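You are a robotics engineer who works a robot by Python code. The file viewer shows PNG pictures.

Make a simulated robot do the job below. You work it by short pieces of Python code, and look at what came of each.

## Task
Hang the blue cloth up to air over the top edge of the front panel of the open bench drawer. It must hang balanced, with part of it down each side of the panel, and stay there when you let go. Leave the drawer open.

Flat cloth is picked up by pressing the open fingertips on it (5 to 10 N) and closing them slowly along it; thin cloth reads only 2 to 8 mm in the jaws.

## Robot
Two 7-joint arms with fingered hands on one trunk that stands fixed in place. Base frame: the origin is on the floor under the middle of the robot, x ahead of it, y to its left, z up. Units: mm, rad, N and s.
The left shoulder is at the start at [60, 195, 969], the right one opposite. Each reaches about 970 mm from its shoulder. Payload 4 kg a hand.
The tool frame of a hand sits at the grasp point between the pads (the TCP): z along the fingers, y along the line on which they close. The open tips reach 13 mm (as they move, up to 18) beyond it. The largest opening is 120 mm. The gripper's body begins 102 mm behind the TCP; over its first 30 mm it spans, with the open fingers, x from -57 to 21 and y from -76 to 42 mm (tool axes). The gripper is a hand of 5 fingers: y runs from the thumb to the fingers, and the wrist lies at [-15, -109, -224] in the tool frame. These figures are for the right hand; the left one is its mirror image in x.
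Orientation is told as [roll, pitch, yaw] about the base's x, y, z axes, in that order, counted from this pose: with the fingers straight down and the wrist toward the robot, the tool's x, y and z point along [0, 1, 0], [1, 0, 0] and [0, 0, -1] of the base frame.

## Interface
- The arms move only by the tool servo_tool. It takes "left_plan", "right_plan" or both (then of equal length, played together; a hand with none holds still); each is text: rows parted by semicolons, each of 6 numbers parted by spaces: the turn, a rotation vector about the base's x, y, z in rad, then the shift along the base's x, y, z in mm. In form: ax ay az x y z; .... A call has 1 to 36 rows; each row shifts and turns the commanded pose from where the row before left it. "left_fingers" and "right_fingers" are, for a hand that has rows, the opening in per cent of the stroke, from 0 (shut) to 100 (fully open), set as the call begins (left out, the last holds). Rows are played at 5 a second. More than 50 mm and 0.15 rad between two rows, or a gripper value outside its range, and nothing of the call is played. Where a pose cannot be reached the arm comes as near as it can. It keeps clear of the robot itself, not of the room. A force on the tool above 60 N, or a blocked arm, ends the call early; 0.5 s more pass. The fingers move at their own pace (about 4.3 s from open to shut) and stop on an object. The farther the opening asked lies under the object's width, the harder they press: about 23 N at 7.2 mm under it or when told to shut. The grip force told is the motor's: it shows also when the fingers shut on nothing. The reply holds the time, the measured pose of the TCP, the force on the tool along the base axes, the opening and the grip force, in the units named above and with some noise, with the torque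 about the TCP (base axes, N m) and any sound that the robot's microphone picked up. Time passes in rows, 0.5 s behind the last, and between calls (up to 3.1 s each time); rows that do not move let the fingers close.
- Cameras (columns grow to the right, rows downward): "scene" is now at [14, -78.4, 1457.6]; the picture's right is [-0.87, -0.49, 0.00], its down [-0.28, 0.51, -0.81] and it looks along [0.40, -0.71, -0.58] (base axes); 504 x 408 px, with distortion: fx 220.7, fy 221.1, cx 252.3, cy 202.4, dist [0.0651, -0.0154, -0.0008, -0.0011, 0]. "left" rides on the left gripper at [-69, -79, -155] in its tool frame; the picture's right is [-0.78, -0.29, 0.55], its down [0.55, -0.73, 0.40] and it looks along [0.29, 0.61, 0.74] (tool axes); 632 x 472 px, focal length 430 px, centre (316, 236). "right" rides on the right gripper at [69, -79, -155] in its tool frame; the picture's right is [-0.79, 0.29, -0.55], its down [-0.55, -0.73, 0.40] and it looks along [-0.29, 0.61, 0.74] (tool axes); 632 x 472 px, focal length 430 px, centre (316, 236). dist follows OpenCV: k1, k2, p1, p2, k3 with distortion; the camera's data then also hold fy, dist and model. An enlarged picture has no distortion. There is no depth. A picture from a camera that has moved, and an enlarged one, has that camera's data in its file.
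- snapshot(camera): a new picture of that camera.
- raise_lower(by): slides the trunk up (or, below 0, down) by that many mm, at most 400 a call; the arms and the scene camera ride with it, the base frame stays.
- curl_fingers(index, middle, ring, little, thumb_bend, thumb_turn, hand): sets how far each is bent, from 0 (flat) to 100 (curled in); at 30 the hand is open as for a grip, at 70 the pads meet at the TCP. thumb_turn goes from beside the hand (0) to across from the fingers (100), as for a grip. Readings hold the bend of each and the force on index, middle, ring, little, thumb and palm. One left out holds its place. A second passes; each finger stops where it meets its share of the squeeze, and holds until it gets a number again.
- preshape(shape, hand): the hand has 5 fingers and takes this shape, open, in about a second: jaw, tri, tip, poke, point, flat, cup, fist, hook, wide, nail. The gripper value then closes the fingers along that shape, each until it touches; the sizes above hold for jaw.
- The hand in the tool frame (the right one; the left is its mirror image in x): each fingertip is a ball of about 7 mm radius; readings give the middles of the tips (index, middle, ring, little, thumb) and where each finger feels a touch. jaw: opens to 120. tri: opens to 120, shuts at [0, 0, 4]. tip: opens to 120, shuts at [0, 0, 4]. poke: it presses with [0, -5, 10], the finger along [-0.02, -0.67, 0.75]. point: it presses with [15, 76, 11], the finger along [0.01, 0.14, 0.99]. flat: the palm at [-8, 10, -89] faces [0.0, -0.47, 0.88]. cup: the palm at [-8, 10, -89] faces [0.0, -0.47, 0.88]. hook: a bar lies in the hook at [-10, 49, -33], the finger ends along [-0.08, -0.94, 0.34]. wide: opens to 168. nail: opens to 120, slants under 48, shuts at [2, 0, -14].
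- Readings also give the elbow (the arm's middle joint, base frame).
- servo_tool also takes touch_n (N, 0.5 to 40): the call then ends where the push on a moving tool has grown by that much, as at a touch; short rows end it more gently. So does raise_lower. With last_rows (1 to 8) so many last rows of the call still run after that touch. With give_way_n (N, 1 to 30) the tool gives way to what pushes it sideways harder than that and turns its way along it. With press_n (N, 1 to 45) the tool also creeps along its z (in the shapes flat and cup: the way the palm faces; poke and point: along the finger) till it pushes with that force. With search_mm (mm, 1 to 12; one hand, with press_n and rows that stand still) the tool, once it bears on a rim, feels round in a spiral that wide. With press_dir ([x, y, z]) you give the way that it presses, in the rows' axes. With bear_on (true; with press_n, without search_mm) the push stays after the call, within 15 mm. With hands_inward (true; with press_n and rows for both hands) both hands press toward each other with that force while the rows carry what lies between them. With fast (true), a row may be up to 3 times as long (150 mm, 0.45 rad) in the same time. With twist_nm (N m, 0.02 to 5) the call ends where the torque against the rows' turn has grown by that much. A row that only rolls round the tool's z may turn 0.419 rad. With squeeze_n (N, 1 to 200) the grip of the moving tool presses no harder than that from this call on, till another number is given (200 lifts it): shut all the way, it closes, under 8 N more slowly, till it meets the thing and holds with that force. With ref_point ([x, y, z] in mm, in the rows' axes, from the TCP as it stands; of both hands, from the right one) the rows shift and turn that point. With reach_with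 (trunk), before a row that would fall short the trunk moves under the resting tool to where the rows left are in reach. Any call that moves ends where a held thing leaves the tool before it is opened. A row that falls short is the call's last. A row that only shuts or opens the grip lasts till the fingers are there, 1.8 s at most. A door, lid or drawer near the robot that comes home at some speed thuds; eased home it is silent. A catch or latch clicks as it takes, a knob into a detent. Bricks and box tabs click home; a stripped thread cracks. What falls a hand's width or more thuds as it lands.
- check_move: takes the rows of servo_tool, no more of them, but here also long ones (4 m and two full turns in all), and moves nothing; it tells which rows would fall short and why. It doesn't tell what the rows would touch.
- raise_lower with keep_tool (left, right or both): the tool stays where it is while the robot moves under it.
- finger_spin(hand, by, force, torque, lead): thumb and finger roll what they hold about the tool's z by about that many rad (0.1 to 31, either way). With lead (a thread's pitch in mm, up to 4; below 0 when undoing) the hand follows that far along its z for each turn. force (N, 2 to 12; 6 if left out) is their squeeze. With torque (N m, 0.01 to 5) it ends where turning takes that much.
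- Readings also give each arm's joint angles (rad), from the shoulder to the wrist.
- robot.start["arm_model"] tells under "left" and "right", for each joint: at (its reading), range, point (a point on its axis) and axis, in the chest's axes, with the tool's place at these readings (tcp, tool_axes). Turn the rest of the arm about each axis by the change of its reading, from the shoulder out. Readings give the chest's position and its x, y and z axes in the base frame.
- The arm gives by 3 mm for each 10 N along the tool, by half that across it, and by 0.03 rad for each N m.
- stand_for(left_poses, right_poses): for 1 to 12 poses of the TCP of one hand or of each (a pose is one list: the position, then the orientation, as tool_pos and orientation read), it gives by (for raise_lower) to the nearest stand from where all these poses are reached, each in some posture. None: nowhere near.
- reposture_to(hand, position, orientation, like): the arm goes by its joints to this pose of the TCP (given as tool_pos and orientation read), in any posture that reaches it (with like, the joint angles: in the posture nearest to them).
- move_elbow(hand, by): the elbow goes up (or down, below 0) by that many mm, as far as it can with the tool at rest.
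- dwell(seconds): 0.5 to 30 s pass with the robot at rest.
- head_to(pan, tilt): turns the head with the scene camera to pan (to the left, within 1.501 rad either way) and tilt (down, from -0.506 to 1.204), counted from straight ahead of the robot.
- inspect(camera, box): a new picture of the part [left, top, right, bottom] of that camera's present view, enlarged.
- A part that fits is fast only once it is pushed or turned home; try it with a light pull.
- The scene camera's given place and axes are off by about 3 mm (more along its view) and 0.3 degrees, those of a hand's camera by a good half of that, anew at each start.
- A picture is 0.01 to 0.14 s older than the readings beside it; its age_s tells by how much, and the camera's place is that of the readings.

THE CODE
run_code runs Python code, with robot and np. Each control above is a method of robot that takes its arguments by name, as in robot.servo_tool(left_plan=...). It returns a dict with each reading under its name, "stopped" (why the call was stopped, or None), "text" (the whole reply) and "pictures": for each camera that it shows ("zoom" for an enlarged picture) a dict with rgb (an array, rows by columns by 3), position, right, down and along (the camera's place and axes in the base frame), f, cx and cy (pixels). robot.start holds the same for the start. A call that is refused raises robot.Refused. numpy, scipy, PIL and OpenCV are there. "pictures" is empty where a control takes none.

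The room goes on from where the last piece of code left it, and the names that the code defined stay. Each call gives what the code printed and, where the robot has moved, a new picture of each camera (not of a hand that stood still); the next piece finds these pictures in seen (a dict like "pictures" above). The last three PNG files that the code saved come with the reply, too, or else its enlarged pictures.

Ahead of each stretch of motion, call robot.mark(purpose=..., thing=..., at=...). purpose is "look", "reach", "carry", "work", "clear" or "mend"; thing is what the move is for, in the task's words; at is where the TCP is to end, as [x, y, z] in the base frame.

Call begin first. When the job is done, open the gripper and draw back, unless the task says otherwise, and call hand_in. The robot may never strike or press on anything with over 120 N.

Request:
begin()

```text
The code runs in /workdir/runs/start0.
clock: 0.0
left_tool_pos: [579.3, -21.0, 1014.3]
left_orientation: [0.002, 0.0, 0.0]
left_wrist_force: [-0.3, 0.3, -0.4]
left_ft_torque: [-0.01, -0.03, 0.0]
left_grip_width: 119.5
left_finger_force: 0.0
left_shape: jaw
left_bend: [30.0, 30.0, 30.0, 30.0, 30.0, 97.0]
left_finger forces: [0.0, 0.0, 0.0, 0.0, 0.0, 0.0]
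left_fingertips: [[-5.4, 66.8, 5.0], [11.1, 67.5, 5.7], [27.8, 68.6, 0.1], [43.4, 69.7, -17.9], [0.1, -67.2, 1.4]]
left_joint angles: [-1.517, 0.897, -1.307, 1.609, 0.394, 0.747, 0.225]
left_elbow: [112.7, 5.4, 1266.6]
right_tool_pos: [308.4, -444.6, 1093.4]
right_orientation: [-0.001, 0.003, 0.001]
right_wrist_force: [0.8, 0.1, -0.5]
right_ft_torque: [0.0, 0.02, 0.0]
right_grip_width: 119.5
right_finger_force: 0.0
right_shape: jaw
right_bend: [30.0, 30.0, 30.0, 30.0, 30.0, 97.0]
right_finger forces: [0.0, 0.1, 0.0, 0.0, 0.1, 0.1]
right_fingertips: [[5.7, 67.6, 4.5], [-11.3, 66.4, 4.5], [-28.2, 68.1, -0.6], [-43.0, 68.5, -18.0], [0.1, -66.9, 1.4]]
right_joint angles: [0.567, -0.571, 0.082, 1.95, 0.093, 1.04, -0.616]
right_elbow: [-73.0, -217.9, 1297.2]
trunk travel left (down, up): [-391.0, 199.0]
chest position: [0.5, -0.8, 969.0]
chest axes: [[1.0, 0.0, -0.0007], [0.0, 1.0, 0.0012], [0.0007, -0.0012, 1.0]]
head pan, tilt: [-1.059, 0.618]
at 0 s; pictures: scene, right, left
```

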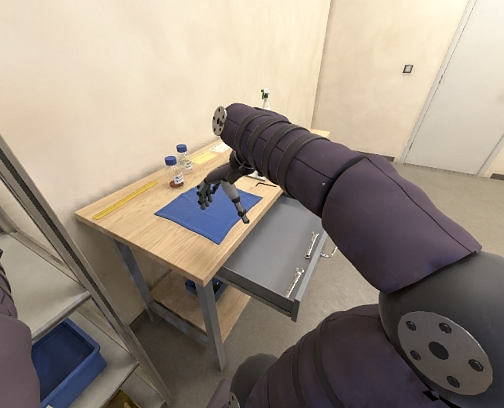

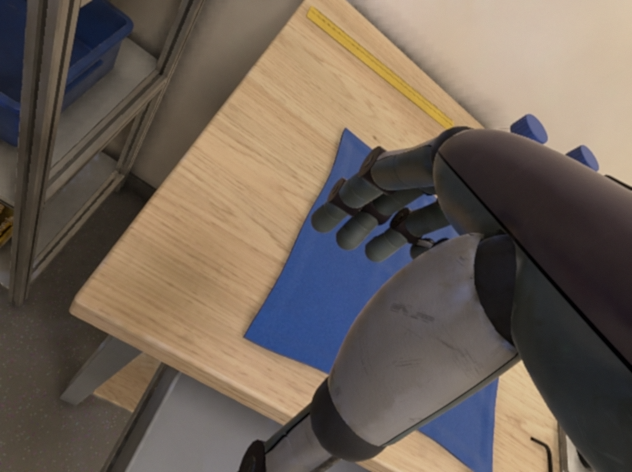

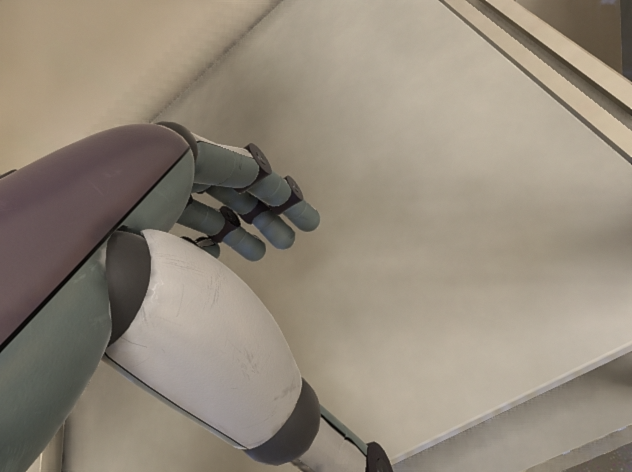

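```python
import numpy as np, json
from PIL import Image
np.set_printoptions(precision=3, suppress=True)
s=robot.start
print(s.keys())
for k,p in s['pictures'].items():
    print(k,{a:(b if a!='rgb' else b.shape) for a,b in p.items()})
print(s['arm_model'])
r=robot.inspect(camera='scene',box=[130,150,360,340])
print({a:(b if a!='rgb' else b.shape) for a,b in r['pictures']['zoom'].items()})
z0=r['pictures']['zoom']
Image.fromarray(z0['rgb']).save('z0.png')
Image.fromarray(s['pictures']['scene']['rgb']).resize((1512,1224),Image.LANCZOS).save('s0.png')
```

```text
dict_keys(['stopped', 'text', 'clock', 'left_tool_pos', 'left_orientation', 'left_wrist_force', 'left_ft_torque', 'left_grip_width', 'left_finger_force', 'left_shape', 'left_bend', 'left_finger forces', 'left_fingertips', 'left_joint angles', 'left_elbow', 'right_tool_pos', 'right_orientation', 'right_wrist_force', 'right_ft_torque', 'right_grip_width', 'right_finger_force', 'right_shape', 'right_bend', 'right_finger forces', 'right_fingertips', 'right_joint angles', 'right_elbow', 'trunk travel left (down, up)', 'chest position', 'chest axes', 'head pan, tilt', 'pictures', 'arm_model'])
scene {'position': array([  14. ,  -78.4, 1457.6]), 'right': array([-0.872, -0.49 ,  0.   ]), 'down': array([-0.284,  0.506, -0.815]), 'along': array([ 0.399, -0.71 , -0.58 ]), 'f': 220.7, 'cx': 252.3, 'cy': 202.4, 'fy': 221.1, 'dist': array([ 0.065, -0.015, -0.001, -0.001,  0.   ]), 'model': 'radial', 'age_s': 0.047, 'rgb': (408, 504, 3)}
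right {'position': array([ 229.8, -373.6, 1248.7]), 'right': array([ 0.291, -0.785,  0.547]), 'down': array([-0.735, -0.55 , -0.398]), 'along': array([ 0.613, -0.286, -0.737]), 'f': 429.7, 'cx': 316.0, 'cy': 236.0, 'age_s': 0.027, 'rgb': (472, 632, 3)}
left {'position': array([ 499.8,  -93.4, 1169.8]), 'right': array([-0.291, -0.784, -0.547]), 'down': array([-0.736,  0.55 , -0.396]), 'along': array([ 0.612,  0.287, -0.737]), 'f': 429.7, 'cx': 316.0, 'cy': 236.0, 'age_s': 0.014, 'rgb': (472, 632, 3)}
{'left': {'at': [-1.51634, 0.89745, -1.3069, 1.60989, 0.39392, 0.74735, 0.22585], 'range': [[-2.25147, 2.25147], [-1.46608, 2.05949], [-2.56563, 2.56563], [0.03491, 2.56563], [-2.86234, 2.86234], [-2.00713, 2.00713], [-3.00197, 3.00197]], 'point': [[59.5, 138.6, -156.0], [59.4, 195.8, 0.1], [63.8, 141.0, 90.4], [110.8, 6.6, 295.2], [223.6, -30.5, 306.1], [468.7, -4.0, 270.0], [510.9, -4.1, 214.1]], 'axis': [[-0.0006, 0.344, 0.939], [0.9985, 0.051, -0.018], [-0.0419, 0.5184, -0.8541], [0.2274, 0.8374, 0.4971], [-0.9705, 0.153, 0.1862], [0.1793, 0.9747, 0.1337], [-0.6024, 0.0013, 0.7982]], 'slides': [False, False, False, False, False, False, False], 'tcp': [577.5, -19.4, 46.4], 'tool_axes': [[0.0006, 1.0, -0.0012], [1.0, -0.0006, 0.0007], [0.0007, -0.0012, -1.0]]}, 'right': {'at': [0.56688, -0.57055, 0.08221, 1.94953, 0.09215, 1.04004, -0.61575], 'range': [[-2.25147, 2.25147], [-1.46608, 2.05949], [-2.56563, 2.56563], [0.03491, 2.56563], [-2.86234, 2.86234], [-2.00713, 2.00713], [-3.00197, 3.00197]], 'point': [[59.5, -136.7, -155.6], [59.4, -193.5, 0.6], [11.1, -195.1, 94.6], [-73.1, -219.2, 328.2], [19.5, -283.7, 366.9], [198.1, -456.5, 349.3], [240.3, -456.6, 293.5]], 'axis': [[0.0006, 0.3418, -0.9398], [0.5368, 0.7928, 0.2887], [-0.4563, -0.0151, 0.8897], [0.4767, 0.8401, 0.2587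], [0.8669, -0.4982, 0.0205], [0.4613, 0.8169, 0.3464], [0.602, -0.0013, -0.7985]], 'slides': [False, False, False, False, False, False, False], 'tcp': [306.8, -441.8, 125.7], 'tool_axes': [[0.0001, 1.0, -0.0016], [1.0, -0.0001, 0.0002], [0.0002, -0.0016, -1.0]]}}
{'position': array([  14. ,  -78.4, 1457.6]), 'right': array([-0.872, -0.49 ,  0.   ]), 'down': array([-0.284,  0.506, -0.815]), 'along': array([ 0.399, -0.71 , -0.58 ]), 'f': 482.6, 'cx': 266.7, 'cy': 113.9, 'age_s': 0.047, 'rgb': (408, 504, 3)}
at 0 s; pictures: z0.png, s0.png
```

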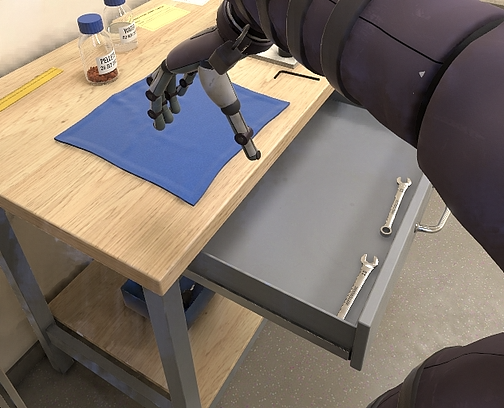

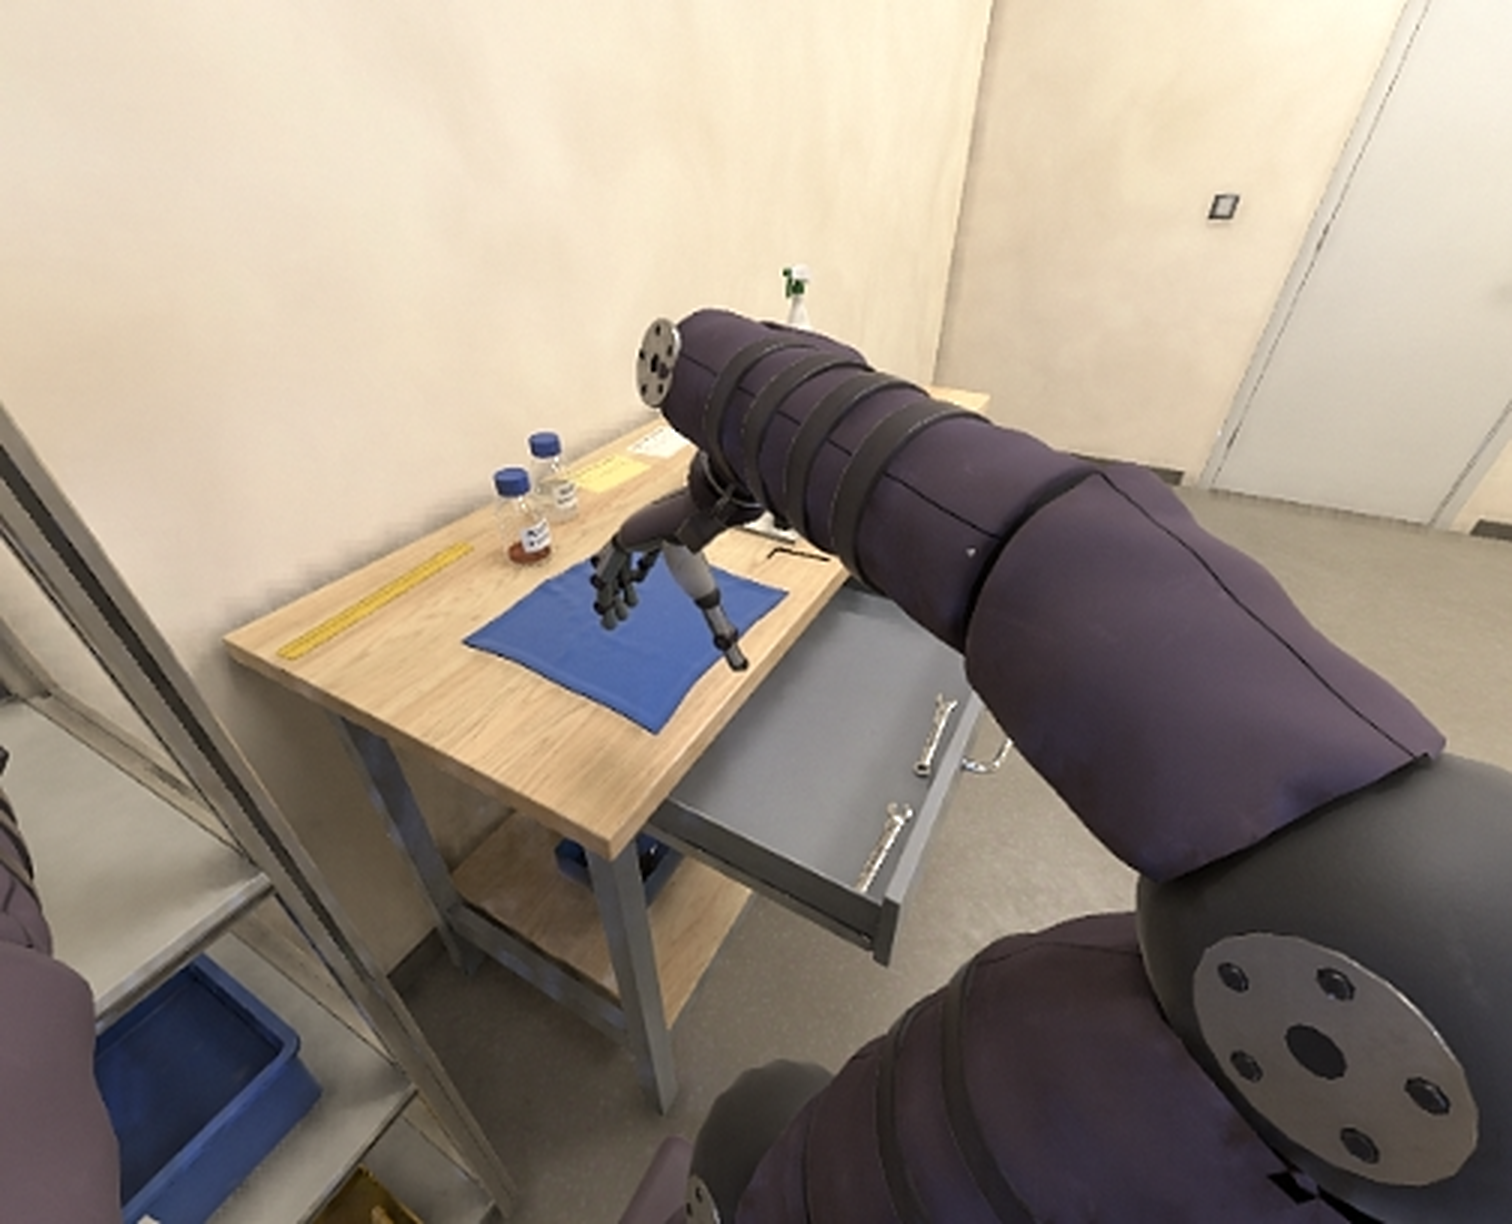

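```python
import cv2
def ray(p,u,v):
    if 'dist' in p:
        K=np.array([[p['f'],0,p['cx']],[0,p.get('fy',p['f']),p['cy']],[0,0,1]])
        x,y=cv2.undistortPoints(np.array([[[u,v]]],float),K,np.array(p['dist'],float))[0,0]
    else:
        x,y=(u-p['cx'])/p['f'],(v-p['cy'])/p['f']
    d=p['right']*x+p['down']*y+p['along']
    return np.array(p['position'],float),d/np.linalg.norm(d)
def tri(*rs):
    A=np.zeros((3,3));b=np.zeros(3)
    for o,d in rs:
        M=np.eye(3)-np.outer(d,d);A+=M;b+=M@o
    X=np.linalg.solve(A,b)
    return X,[float(np.linalg.norm(np.cross(X-o,d))) for o,d in rs]
def onz(p,u,v,z):
    o,d=ray(p,u,v);return o+d*(z-o[2])/d[2]
def proj(p,X):
    X=np.array(X,float)-p['position']
    x,y,z=X@p['right'],X@p['down'],X@p['along']
    x/=z;y/=z
    if 'dist' in p:
        k1,k2,p1,p2,k3=p['dist'];r2=x*x+y*y
        f=1+k1*r2+k2*r2*r2+k3*r2**3
        x,y=x*f+2*p1*x*y+p2*(r2+2*x*x),y*f+p1*(r2+2*y*y)+2*p2*x*y
    return np.array([p['cx']+p['f']*x,p['cy']+p.get('fy',p['f'])*y])
def zoom(cam,box,name=None,scale=2):
    z=robot.inspect(camera=cam,box=box)['pictures']['zoom']
    if name:
        im=Image.fromarray(z['rgb']);im.resize((im.width*scale,im.height*scale),Image.LANCZOS).save(name)
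    return z
S=s['pictures']['scene'];Rr=s['pictures']['right']
for n,a,b in [('cloth near-left',(194,206),(244,337)),('cloth far-left',(54,139),(345,127)),('cloth near right',(290,102),(493,480)),('bench corner',(161,281),(73,305))]:
    print(n,tri(ray(z0,*a),ray(Rr,*b)))
print(tri(ray(S,224/3,638/3),ray(Rr,315,-22)))
za=zoom('scene',[255,215,355,330],'za.png')
zb=zoom('scene',[145,165,285,255],'zb.png')
zc=zoom('right',[40,260,320,472],'zc.png')
```

```text
cloth near-left (array([ 370.357, -478.354,  911.253]), [2.6378505551213403, 2.6378505551214837])
cloth far-left (array([ 679.21 , -483.031,  919.238]), [0.3601758549361786, 0.3601758549362324])
cloth near right (array([ 386.104, -835.932,  883.789]), [4.194503368861926, 4.194503368862297])
bench corner (array([ 330.968, -352.468,  904.013]), [1.2766311135121118, 1.276631113511858])
(array([ 937.521, -343.814,  917.183]), [4.026729872160344, 4.0267298721600655])
at 0 s; pictures: za.png, zb.png, zc.png
```

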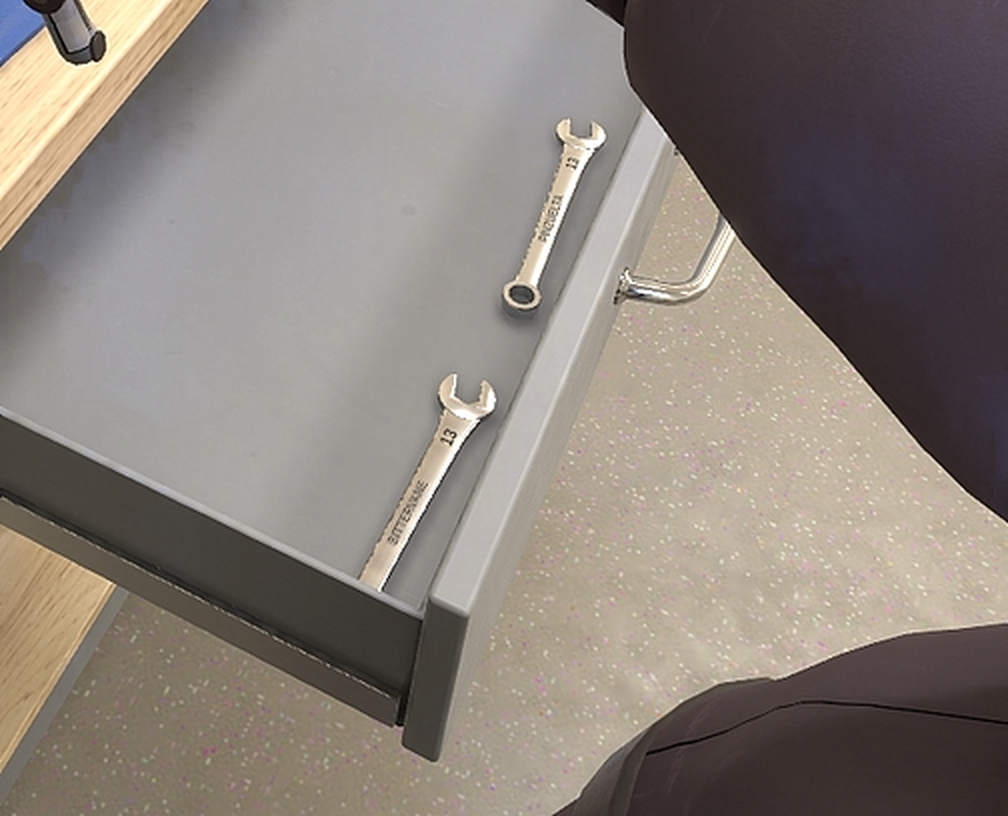

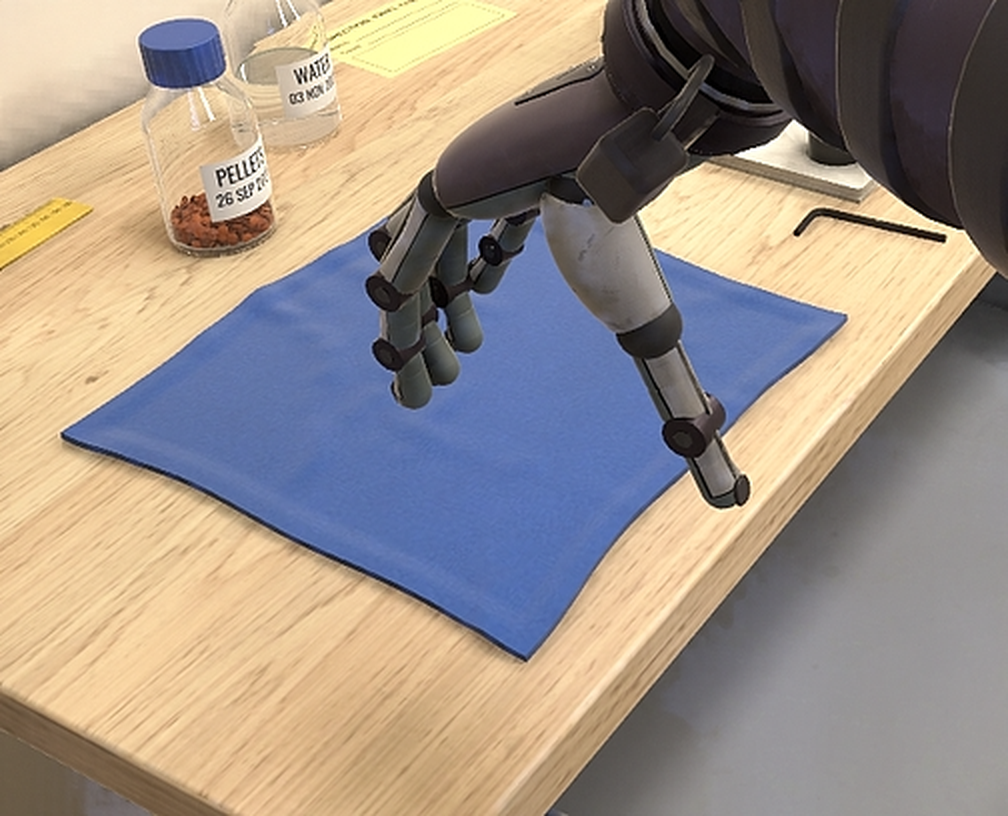

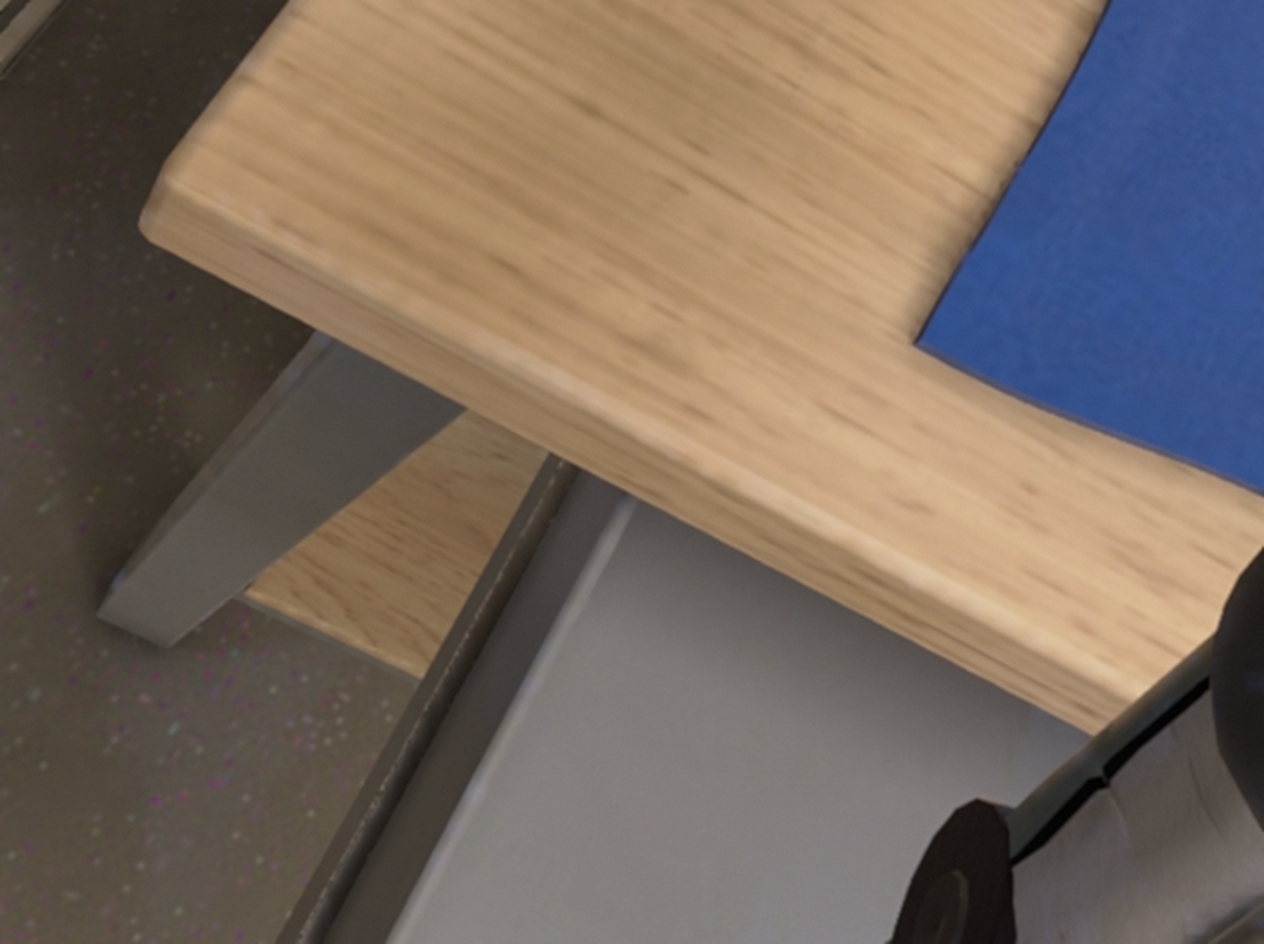

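```python
h=lambda u,v:((u+.5)/2-.5,(v+.5)/2-.5)
print('cloth NL',tri(ray(zb,*h(527,659)),ray(zc,*h(917,344))))
zd=zoom('right',[290,100,410,190],'zd.png')
ze=zoom('right',[400,340,576,472],'ze.png')
zf=zoom('scene',[185,255,255,312],'zf.png')
for z in (900,910):
  print(z)
  for q in [(527,657),(62,435),(847,316),(390,217),(660,251),(255,293)]:
    print(q,onz(zb,*h(*q),z))
  for q in [(168,172),(1140,697)]: print('bench edge',onz(zc,*h(*q),z))
# drawer side top edge: planes from two cameras
def plane(p,a,b):
    o,d1=ray(p,*a);_,d2=ray(p,*b);n=np.cross(d1,d2);n/=np.linalg.norm(n);return n,n@o
n1,c1=plane(za,h(0,408),h(421,614));n2,c2=plane(zc,h(629,497),h(393,940))
d=np.cross(n1,n2);d/=np.linalg.norm(d);print('dir',d)
for x in (100,200,300):
    yz=np.linalg.solve(np.array([n1[1:],n2[1:]]),np.array([c1-n1[0]*x,c2-n2[0]*x]));print(x,yz)
for z in (840,850,860,870):
    print(z,[onz(za,*h(*q),z) for q in [(430,597),(469,614),(645,108),(668,138)]])
```

```text
cloth NL (array([ 369.843, -477.626,  913.018]), [2.2470776880424057, 2.2470776880422543])
900
(527, 657) [ 376.799 -488.88   900.   ]
(62, 435) [ 703.762 -498.643  900.   ]
(847, 316) [ 376.027 -818.611  900.   ]
(390, 217) [ 700.864 -773.259  900.   ]
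(660, 251) [ 517.684 -826.164  900.   ]
(255, 293) [ 713.363 -658.61   900.   ]
bench edge [ 338.353 -350.385  900.   ]
bench edge [ 337.977 -551.833  900.   ]
910
(527, 657) [ 370.293 -481.519  910.   ]
(62, 435) [ 691.392 -491.107  910.   ]
(847, 316) [ 369.534 -805.336  910.   ]
(390, 217) [ 688.546 -760.797  910.   ]
(660, 251) [ 508.651 -812.753  910.   ]
(255, 293) [ 700.82  -648.204  910.   ]
bench edge [ 335.239 -351.051  910.   ]
bench edge [ 334.875 -546.722  910.   ]
dir [ 1.    -0.009 -0.011]
100 [-452.475  849.699]
200 [-453.389  848.614]
300 [-454.303  847.529]
840 [array([  88.092, -467.348,  840.   ]), array([  71.439, -468.086,  840.   ]), array([  87.774, -809.457,  840.   ]), array([  70.31 , -791.258,  840.   ])]
850 [array([  86.892, -461.05 ,  850.   ]), array([  70.509, -461.777,  850.   ]), array([  86.579, -797.619,  850.   ]), array([  69.398, -779.716,  850.   ])]
860 [array([  85.693, -454.753,  860.   ]), array([  69.579, -455.467,  860.   ]), array([  85.385, -785.782,  860.   ]), array([  68.486, -768.173,  860.   ])]
870 [array([  84.493, -448.455,  870.   ]), array([  68.649, -449.157,  870.   ]), array([  84.19 , -773.945,  870.   ]), array([  67.575, -756.631,  870.   ])]
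at 0 s; pictures: zd.png, ze.png, zf.png
```

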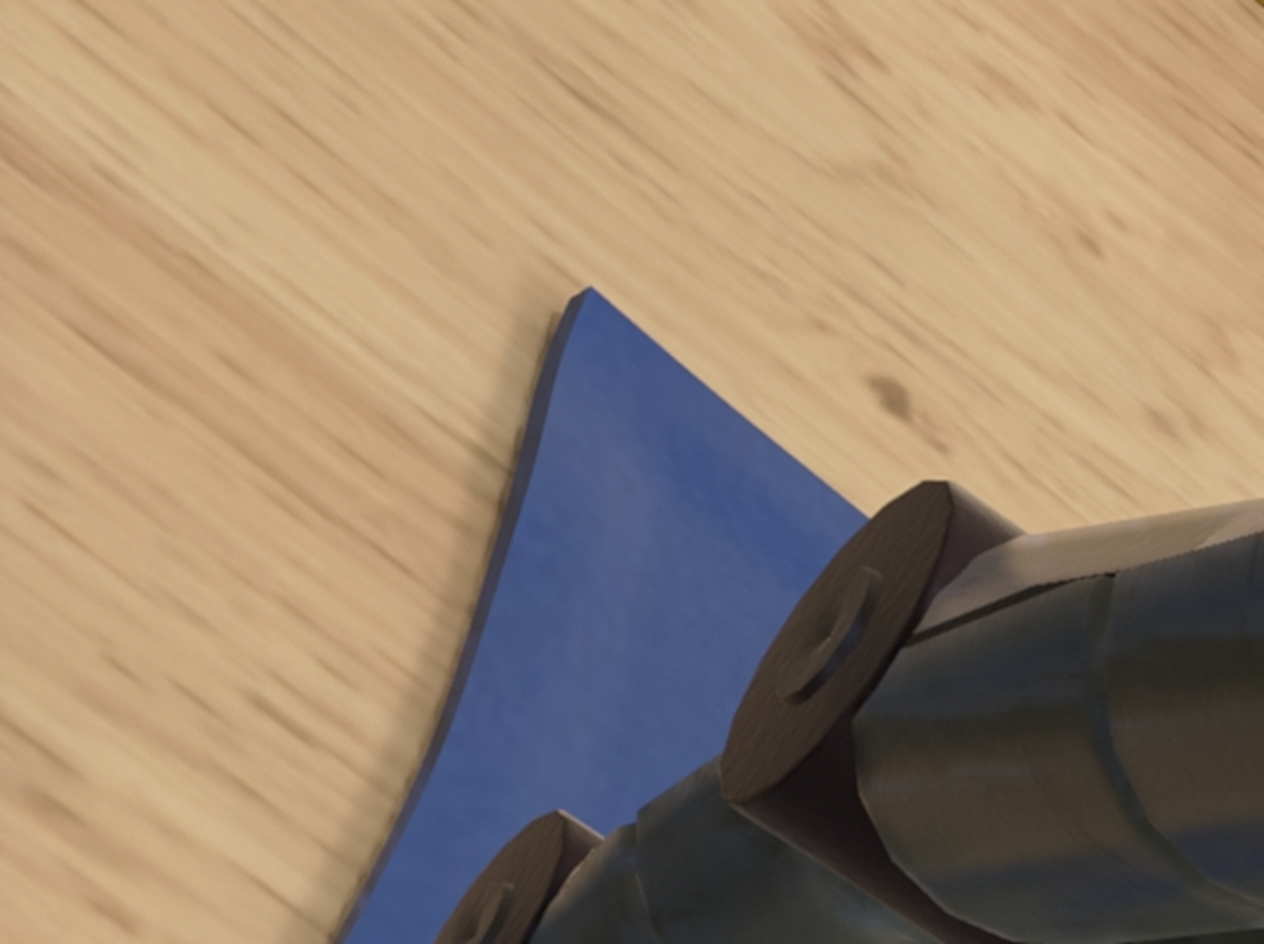

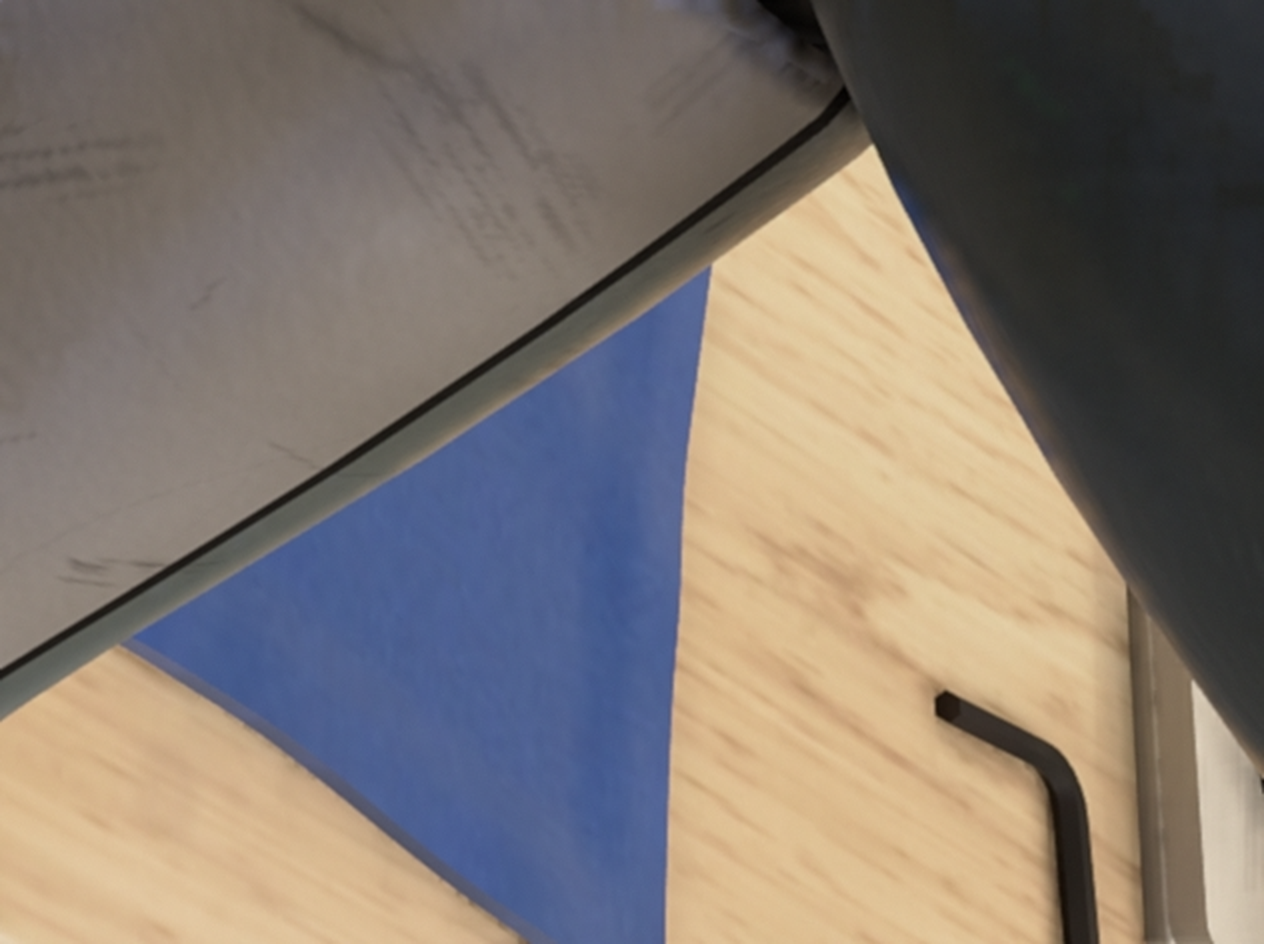

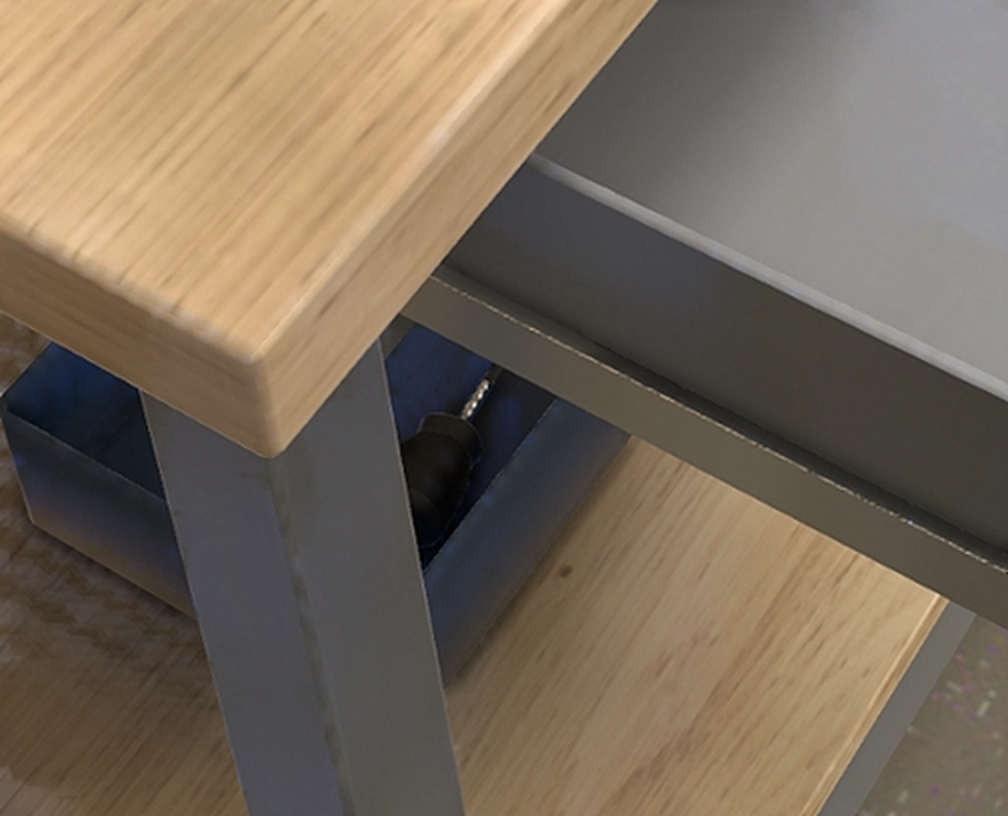

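```python
print('cloth FL',tri(ray(zb,*h(62,433)),ray(zd,*h(591,287))))
print('hexkey tip',tri(ray(zb,*h(798,233)),ray(ze,*h(946,705))))
print('bench corner top',tri(ray(zf,*h(260,357)),ray(zc,*h(168,175))))
print('bench corner bot',tri(ray(zf,*h(272,457)),ray(zc,*h(141,232))))
def ony(p,u,v,y):
    o,d=ray(p,u,v);return o+d*(y-o[1])/d[1]
def onx(p,u,v,x):
    o,d=ray(p,u,v);return o+d*(x-o[0])/d[0]
for y in (-445,-450,-455):
    print(y,[ony(za,*h(*q),y) for q in [(430,597),(469,614),(404,745),(438,762),(421,618),(398,693),(395,725)]])
print('handle',onx(za,*h(622,287),68),onx(za,*h(677,150),68))
for z in (770,780):
    print('wrenches',[onz(za,*h(*q),z) for q in [(467,397),(372,585),(521,296),(581,133)]])
print('bottle',onz(zb,*h(222,232),910),onz(zb,*h(297,125),910))
print(robot.check_move(right_plan='0 0 0 110 -200 -140; 0 0 0 0 0 -30; 0 0 0 -100 0 100; 0 0 0 -200 -10 40; 0 0 0 -80 0 -20; 0 0 0 -80 0 -130; 0 0 0 20 0 -60')['text'])
zg=zoom('scene',[305,215,350,265],'zg.png')
```

```text
cloth FL (array([ 679.81 , -484.45 ,  920.171]), [0.2500598372716183, 0.25005983727178543])
hexkey tip (array([ 477.671, -940.316,  861.228]), [3.7898911336542223, 3.789891133654027])
bench corner top (array([ 334.393, -352.036,  902.813]), [2.7807534560243212, 2.7807534560243212])
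bench corner bot (array([ 335.191, -351.604,  868.51 ]), [1.7297644496680202, 1.7297644496681133])
-445 [array([  83.835, -445.   ,  875.486]), array([  68.036, -445.   ,  876.589]), array([  82.653, -445.   ,  763.424]), array([  67.269, -445.   ,  764.033]), array([  85.718, -445.   ,  859.193]), array([  89.224, -445.   ,  799.795]), array([  87.996, -445.   ,  775.039])]
-450 [array([  84.787, -450.   ,  867.546]), array([  68.773, -450.   ,  868.664]), array([  83.589, -450.   ,  753.956]), array([  67.995, -450.   ,  754.573]), array([  86.696, -450.   ,  851.032]), array([  90.25 , -450.   ,  790.823]), array([  89.006, -450.   ,  765.73 ])]
-455 [array([  85.74 , -455.   ,  859.607]), array([  69.51, -455.  ,  860.74]), array([  84.525, -455.   ,  744.488]), array([  68.722, -455.   ,  745.114]), array([  87.675, -455.   ,  842.87 ]), array([  91.276, -455.   ,  781.852]), array([  90.015, -455.   ,  756.42 ])]
handle [  68.    -724.447  785.748] [  68.    -846.243  785.659]
wrenches [array([ 119.412, -626.582,  770.   ]), array([ 122.143, -503.895,  770.   ]), array([ 116.239, -705.782,  770.   ]), array([ 124.785, -850.119,  770.   ])]
wrenches [array([ 117.879, -618.609,  780.   ]), array([ 120.57 , -497.707,  780.   ]), array([ 114.752, -696.657,  780.   ]), array([ 123.174, -838.895,  780.   ])]
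bottle [ 771.995 -691.776  910.   ] [ 834.805 -829.943  910.   ]
every row is in reach
right fingertips at the last pose, as now bent (base frame): [[45.0, -647.0, 849.0], [44.0, -664.0, 849.0], [45.0, -681.0, 854.0], [47.0, -696.0, 872.0], [-90.0, -653.0, 852.0]]
at 0 s; pictures: scene, zg.png
```

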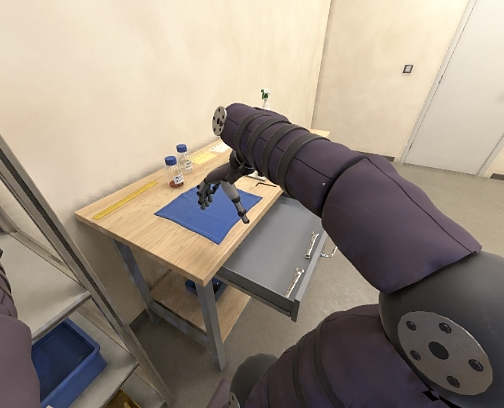

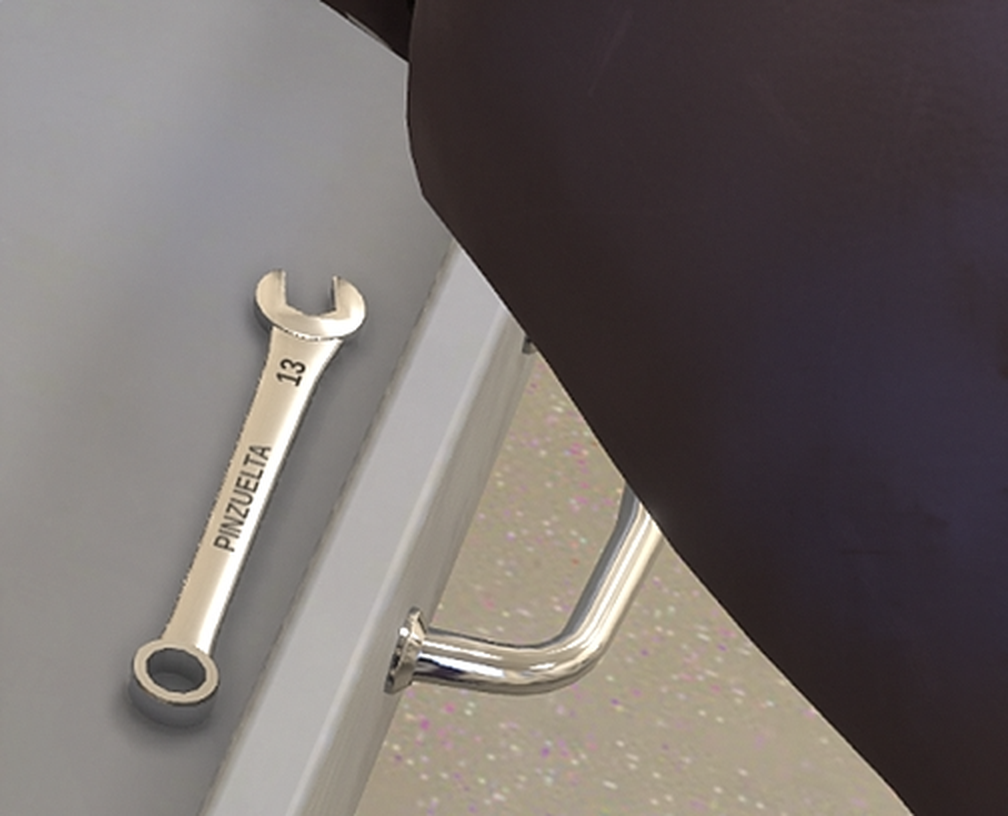

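```python
import time
# top-down rectified views at cloth height
def topdown(p,z,x0=0,x1=900,y0=-1100,y1=-300,sc=1):
    xs=np.arange(x1,x0,-1/sc);ys=np.arange(y1,y0,-1/sc)
    X,Y=np.meshgrid(xs,ys,indexing='ij')
    uv=proj(p,np.stack([X,Y,np.full_like(X,z)],-1))
    return cv2.remap(p['rgb'],uv[0].astype('f4'),uv[1].astype('f4'),cv2.INTER_LINEAR)
def grid(im,x0=0,x1=900,y0=-1100,y1=-300,sc=1,st=50):
    im=im.copy()
    for x in range(int(np.ceil(x0/st)*st),x1,st):
        r=int((x1-x)*sc);cv2.line(im,(0,r),(im.shape[1],r),(255,0,0),1);cv2.putText(im,str(x),(2,r-2),0,.4,(255,255,0),1)
    for y in range(int(np.ceil(y0/st)*st),y1,st):
        c=int((y1-y)*sc);cv2.line(im,(c,0),(c,im.shape[0]),(255,0,0),1);cv2.putText(im,str(y),(c+2,12),0,.4,(255,255,0),1)
    return im
kw=dict(x0=300,x1=760,y0=-880,y1=-420,sc=1.5)
Image.fromarray(np.hstack([grid(topdown(zb,910,**kw),**kw),grid(topdown(Rr,910,**kw),**kw)])).save('td.png')
for yaw in (0,-0.8,-1.57,-2.2):
    try:
        r=robot.stand_for(left_poses=[[410,-510,915,0,0,yaw],[80,-510,950,0,0,yaw],[0,-510,860,0,0,yaw]])
        print(yaw,r['text'][:200])
    except robot.Refused as e: print(e)
```

```text
0 by: None
-0.8 by: None
-1.57 by: None
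-2.2 by: None
at 0 s; pictures: scene, td.png
```

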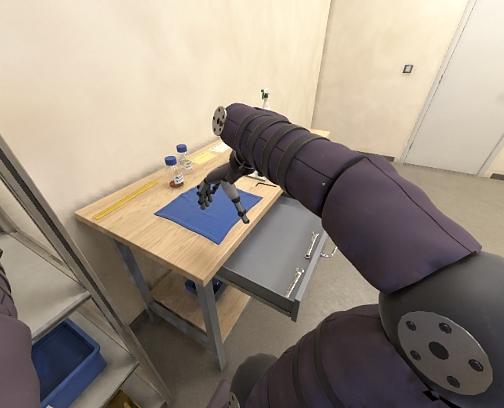

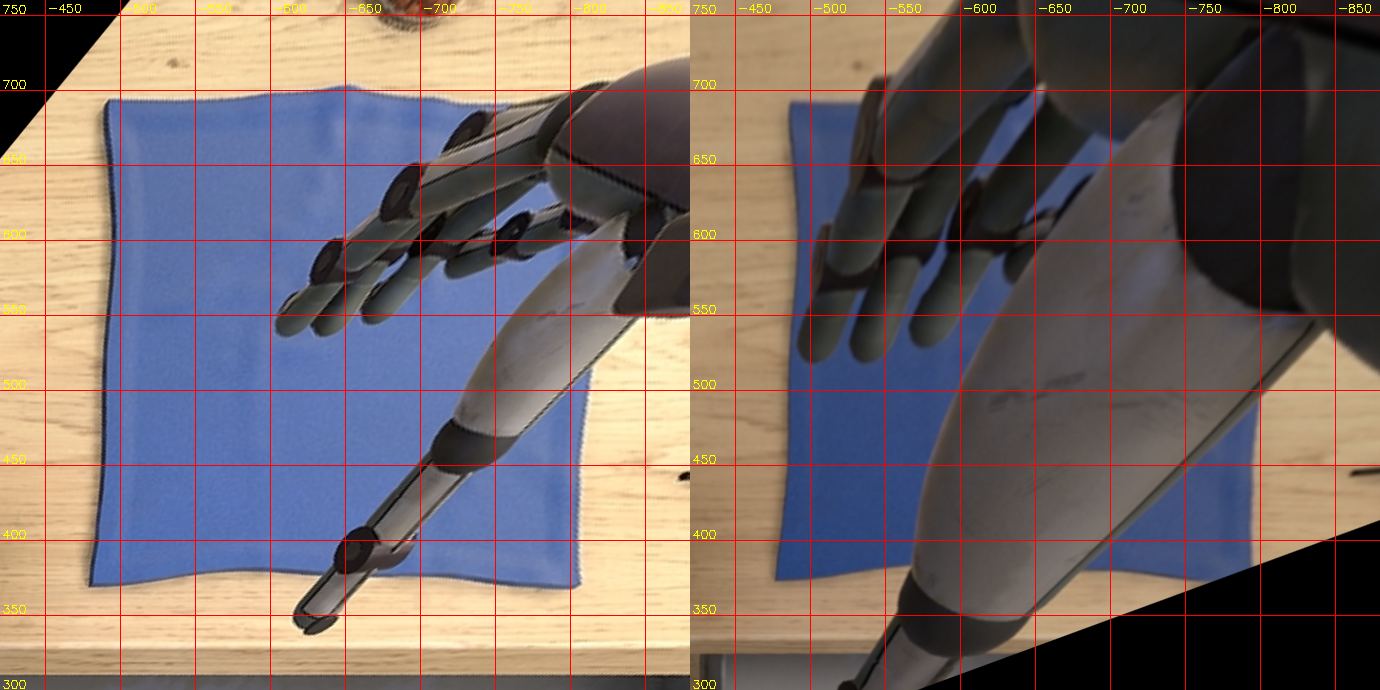

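```python
import scipy.sparse as sp, scipy.sparse.linalg as spl
from PIL import ImageDraw
BOX=[((330,-1500,868),(930,-350,905)),((68,-1070,752),(86,-450,865)),((86,-1065,745),(600,-455,765)),((30,-825,805),(40,-700,815)),((30,-710,805),(68,-700,815))]
BLO=np.array([b[0] for b in BOX],float);BHI=np.array([b[1] for b in BOX],float)
class Cloth:
    def __init__(s,N=13,Lb=25,mu=.6,shear=1.0,seed=0):
        s.N=N;L=316;s.a=a=L/(N-1);s.mu=mu
        i,j=np.meshgrid(range(N),range(N),indexing='ij');idx=i*N+j
        s.X=np.stack([377+i*a,-487-j*a,908+0.*i],-1).reshape(-1,3).astype(float)
        s.X0=s.X.copy();s.X[:,2]+=np.random.RandomState(seed).rand(N*N)*.5;s.V=0*s.X
        E=[];
        for A,B,k,c in [(idx[:-1],idx[1:],1,i[:-1]),(idx[:,:-1],idx[:,1:],1,j[:,:-1]),(idx[:-1,:-1],idx[1:,1:],shear,i[:-1,:-1])]:
            for par in (0,1):
                m=c%2==par;E.append((A[m],B[m],np.linalg.norm(s.X0[A[m]]-s.X0[B[m]],axis=1),k))
        s.E=E
        s.T=np.concatenate([np.stack([idx[:-1,:-1],idx[1:,:-1],idx[1:,1:]],-1).reshape(-1,3),np.stack([idx[:-1,:-1],idx[1:,1:],idx[:-1,1:]],-1).reshape(-1,3)])
        D2=sp.diags([1,-2,1],[0,1,2],shape=(N-2,N));D1=sp.diags([-1,1],[0,1],shape=(N-1,N));I=sp.eye(N)
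        Bm=sp.vstack([sp.kron(D2,I),sp.kron(I,D2),1.2*sp.kron(D1,D1)])/a**2
        s.K=(Bm.T@Bm*9810*Lb**3).tocsr()
        # collision samples
        ea=np.concatenate([e[0] for e in E[:4]]);eb=np.concatenate([e[1] for e in E[:4]]);n=len(ea)
        W=[sp.eye(N*N)]
        for t in (1/3,2/3): W.append(sp.coo_matrix((np.r_[np.full(n,1-t),np.full(n,t)],(np.r_[np.arange(n),np.arange(n)],np.r_[ea,eb])),shape=(n,N*N)))
        s.W=sp.vstack(W).tocsr();s.WT=s.W.T.tocsr()
        s.pin=np.array([],int);s.off=None;s.P=None
    def step(s,dt=1e-3):
        s.V+=dt*(-(s.K@s.X)-3*s.V);s.V[:,2]-=9810*dt
        Y=s.X+dt*s.V;w=np.ones(len(Y))
        if len(s.pin): Y[s.pin]=s.P+s.off;w[s.pin]=1e-6
        for A,B,L,k in s.E:
            d=Y[B]-Y[A];l=np.sqrt((d*d).sum(1));c=(k*(l-L)/l/(w[A]+w[B]))[:,None]*d
            Y[A]+=c*w[A,None];Y[B]-=c*w[B,None]
        Q=s.W@Y;dQ=Q-s.W@s.X;C=np.zeros_like(Q);act=np.zeros(len(Q))
        for lo,hi in zip(BLO+2,BHI-2):
            d=Q-np.clip(Q,lo,hi);l=np.sqrt((d*d).sum(1));m=np.nonzero((l<5)&(l>1e-9))[0]
            if len(m):
                nn=d[m]/l[m,None];pen=5-l[m];t=dQ[m]-nn*(dQ[m]*nn).sum(1)[:,None];tl=np.sqrt((t*t).sum(1))+1e-12
                C[m]+=nn*pen[:,None]-t*np.minimum(1,s.mu*pen/tl)[:,None];act[m]=1
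        Y+=(s.WT@C)/np.maximum(s.WT@act,.56)[:,None]*w[:,None]
        Y[:,2]=np.maximum(Y[:,2],0)
        s.V=(Y-s.X)/dt;s.X=Y
    def pinch(s,c,dirn,gap):
        c=np.array([*c,908.]);d=np.array([*dirn,0.]);d/=np.linalg.norm(d)
        p=[np.argmin(np.linalg.norm(s.X0-(c+sg*d*gap/2),axis=1)) for sg in (-1,1)]
        s.pin=np.array(p);s.P=s.X[p].mean(0);o0=s.X[p]-s.P
        s.X[:,2]+=5*np.exp(-(np.linalg.norm(s.X-s.P,axis=1)/30)**2)
        for t in np.linspace(0,1,600): s.off=o0*(1-.92*t);s.step()
    def go(s,P,v=150):
        P=np.array(P,float);P0=s.P.copy();n=max(2,int(np.linalg.norm(P-P0)/v*1000))
        for t in np.linspace(0,1,n): s.P=P0+(P-P0)*t;s.step()
    def wait(s,t):
        for _ in range(int(t*1000)): s.step()
    def rel(s): s.pin=np.array([],int);s.wait(1.2)
    def stat(s):
        X=s.X;return 'out %.2f in %.2f zmin_out %.0f zmin_in %.0f zmax %.0f yspan %.0f'%((X[:,0]<68).mean(),(X[:,0]>86).mean(),X[X[:,0]<77,2].min(initial=999),X[X[:,0]>77,2].min(initial=999),X[:,2].max(),np.ptp(X[:,1]))
    def draw(s,az=0.6,el=.5,c=(120,-645,880),sz=260,sc=.48):
        v=np.array([np.sin(az)*np.cos(el),-np.cos(az)*np.cos(el),-np.sin(el)]);r=np.cross(v,[0,0,1]);r/=np.linalg.norm(r);dn=np.cross(v,r)
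        f=lambda X:np.stack([(X-c)@r,(X-c)@dn],-1)*sc+sz/2
        im=Image.new('RGB',(sz,sz),'white');dr=ImageDraw.Draw(im)
        for lo,hi in zip(BLO[:3],BHI[:3]):
            for z in (lo[2],hi[2]):
                q=f(np.array([[lo[0],lo[1],z],[hi[0],lo[1],z],[hi[0],hi[1],z],[lo[0],hi[1],z],[lo[0],lo[1],z]]));dr.line([tuple(x) for x in q],fill='gray')
        P=s.X[s.T];nn=np.cross(P[:,1]-P[:,0],P[:,2]-P[:,0]);nn/=np.linalg.norm(nn,axis=1)[:,None]
        for k in np.argsort(-(P.mean(1)@v)):
            a=nn[k]@v;b=.4+.6*abs(a);col=(70,110,255) if a>0 else (255,160,70)
            dr.polygon([tuple(x) for x in f(P[k])],fill=tuple(int(x*b) for x in col))
        return np.array(im)
def S1(c):
    fr=[]
    c.pinch((430,-645),(1,0),53);c.go((330,-645,1000));c.go((150,-645,1045));fr.append(c.draw())
    c.go((20,-645,1030));fr.append(c.draw());c.go((-30,-645,960));fr.append(c.draw());c.go((-20,-645,860));fr.append(c.draw());c.rel();fr+= [c.draw(),c.draw(az=-.7)]
    return np.hstack(fr)
t=time.time();rows=[]
for kw in (dict(Lb=12),dict(Lb=25)):
    c=Cloth(**kw);rows.append(S1(c));print(c.stat(),time.time()-t)
Image.fromarray(np.vstack(rows)).save('sim.png')
```

```text
out 0.89 in 0.04 zmin_out 521 zmin_in 574 zmax 912 yspan 124 2.4739184379577637
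out 0.65 in 0.30 zmin_out 682 zmin_in 770 zmax 878 yspan 250 4.903700113296509
at 0 s; pictures: sim.png
```

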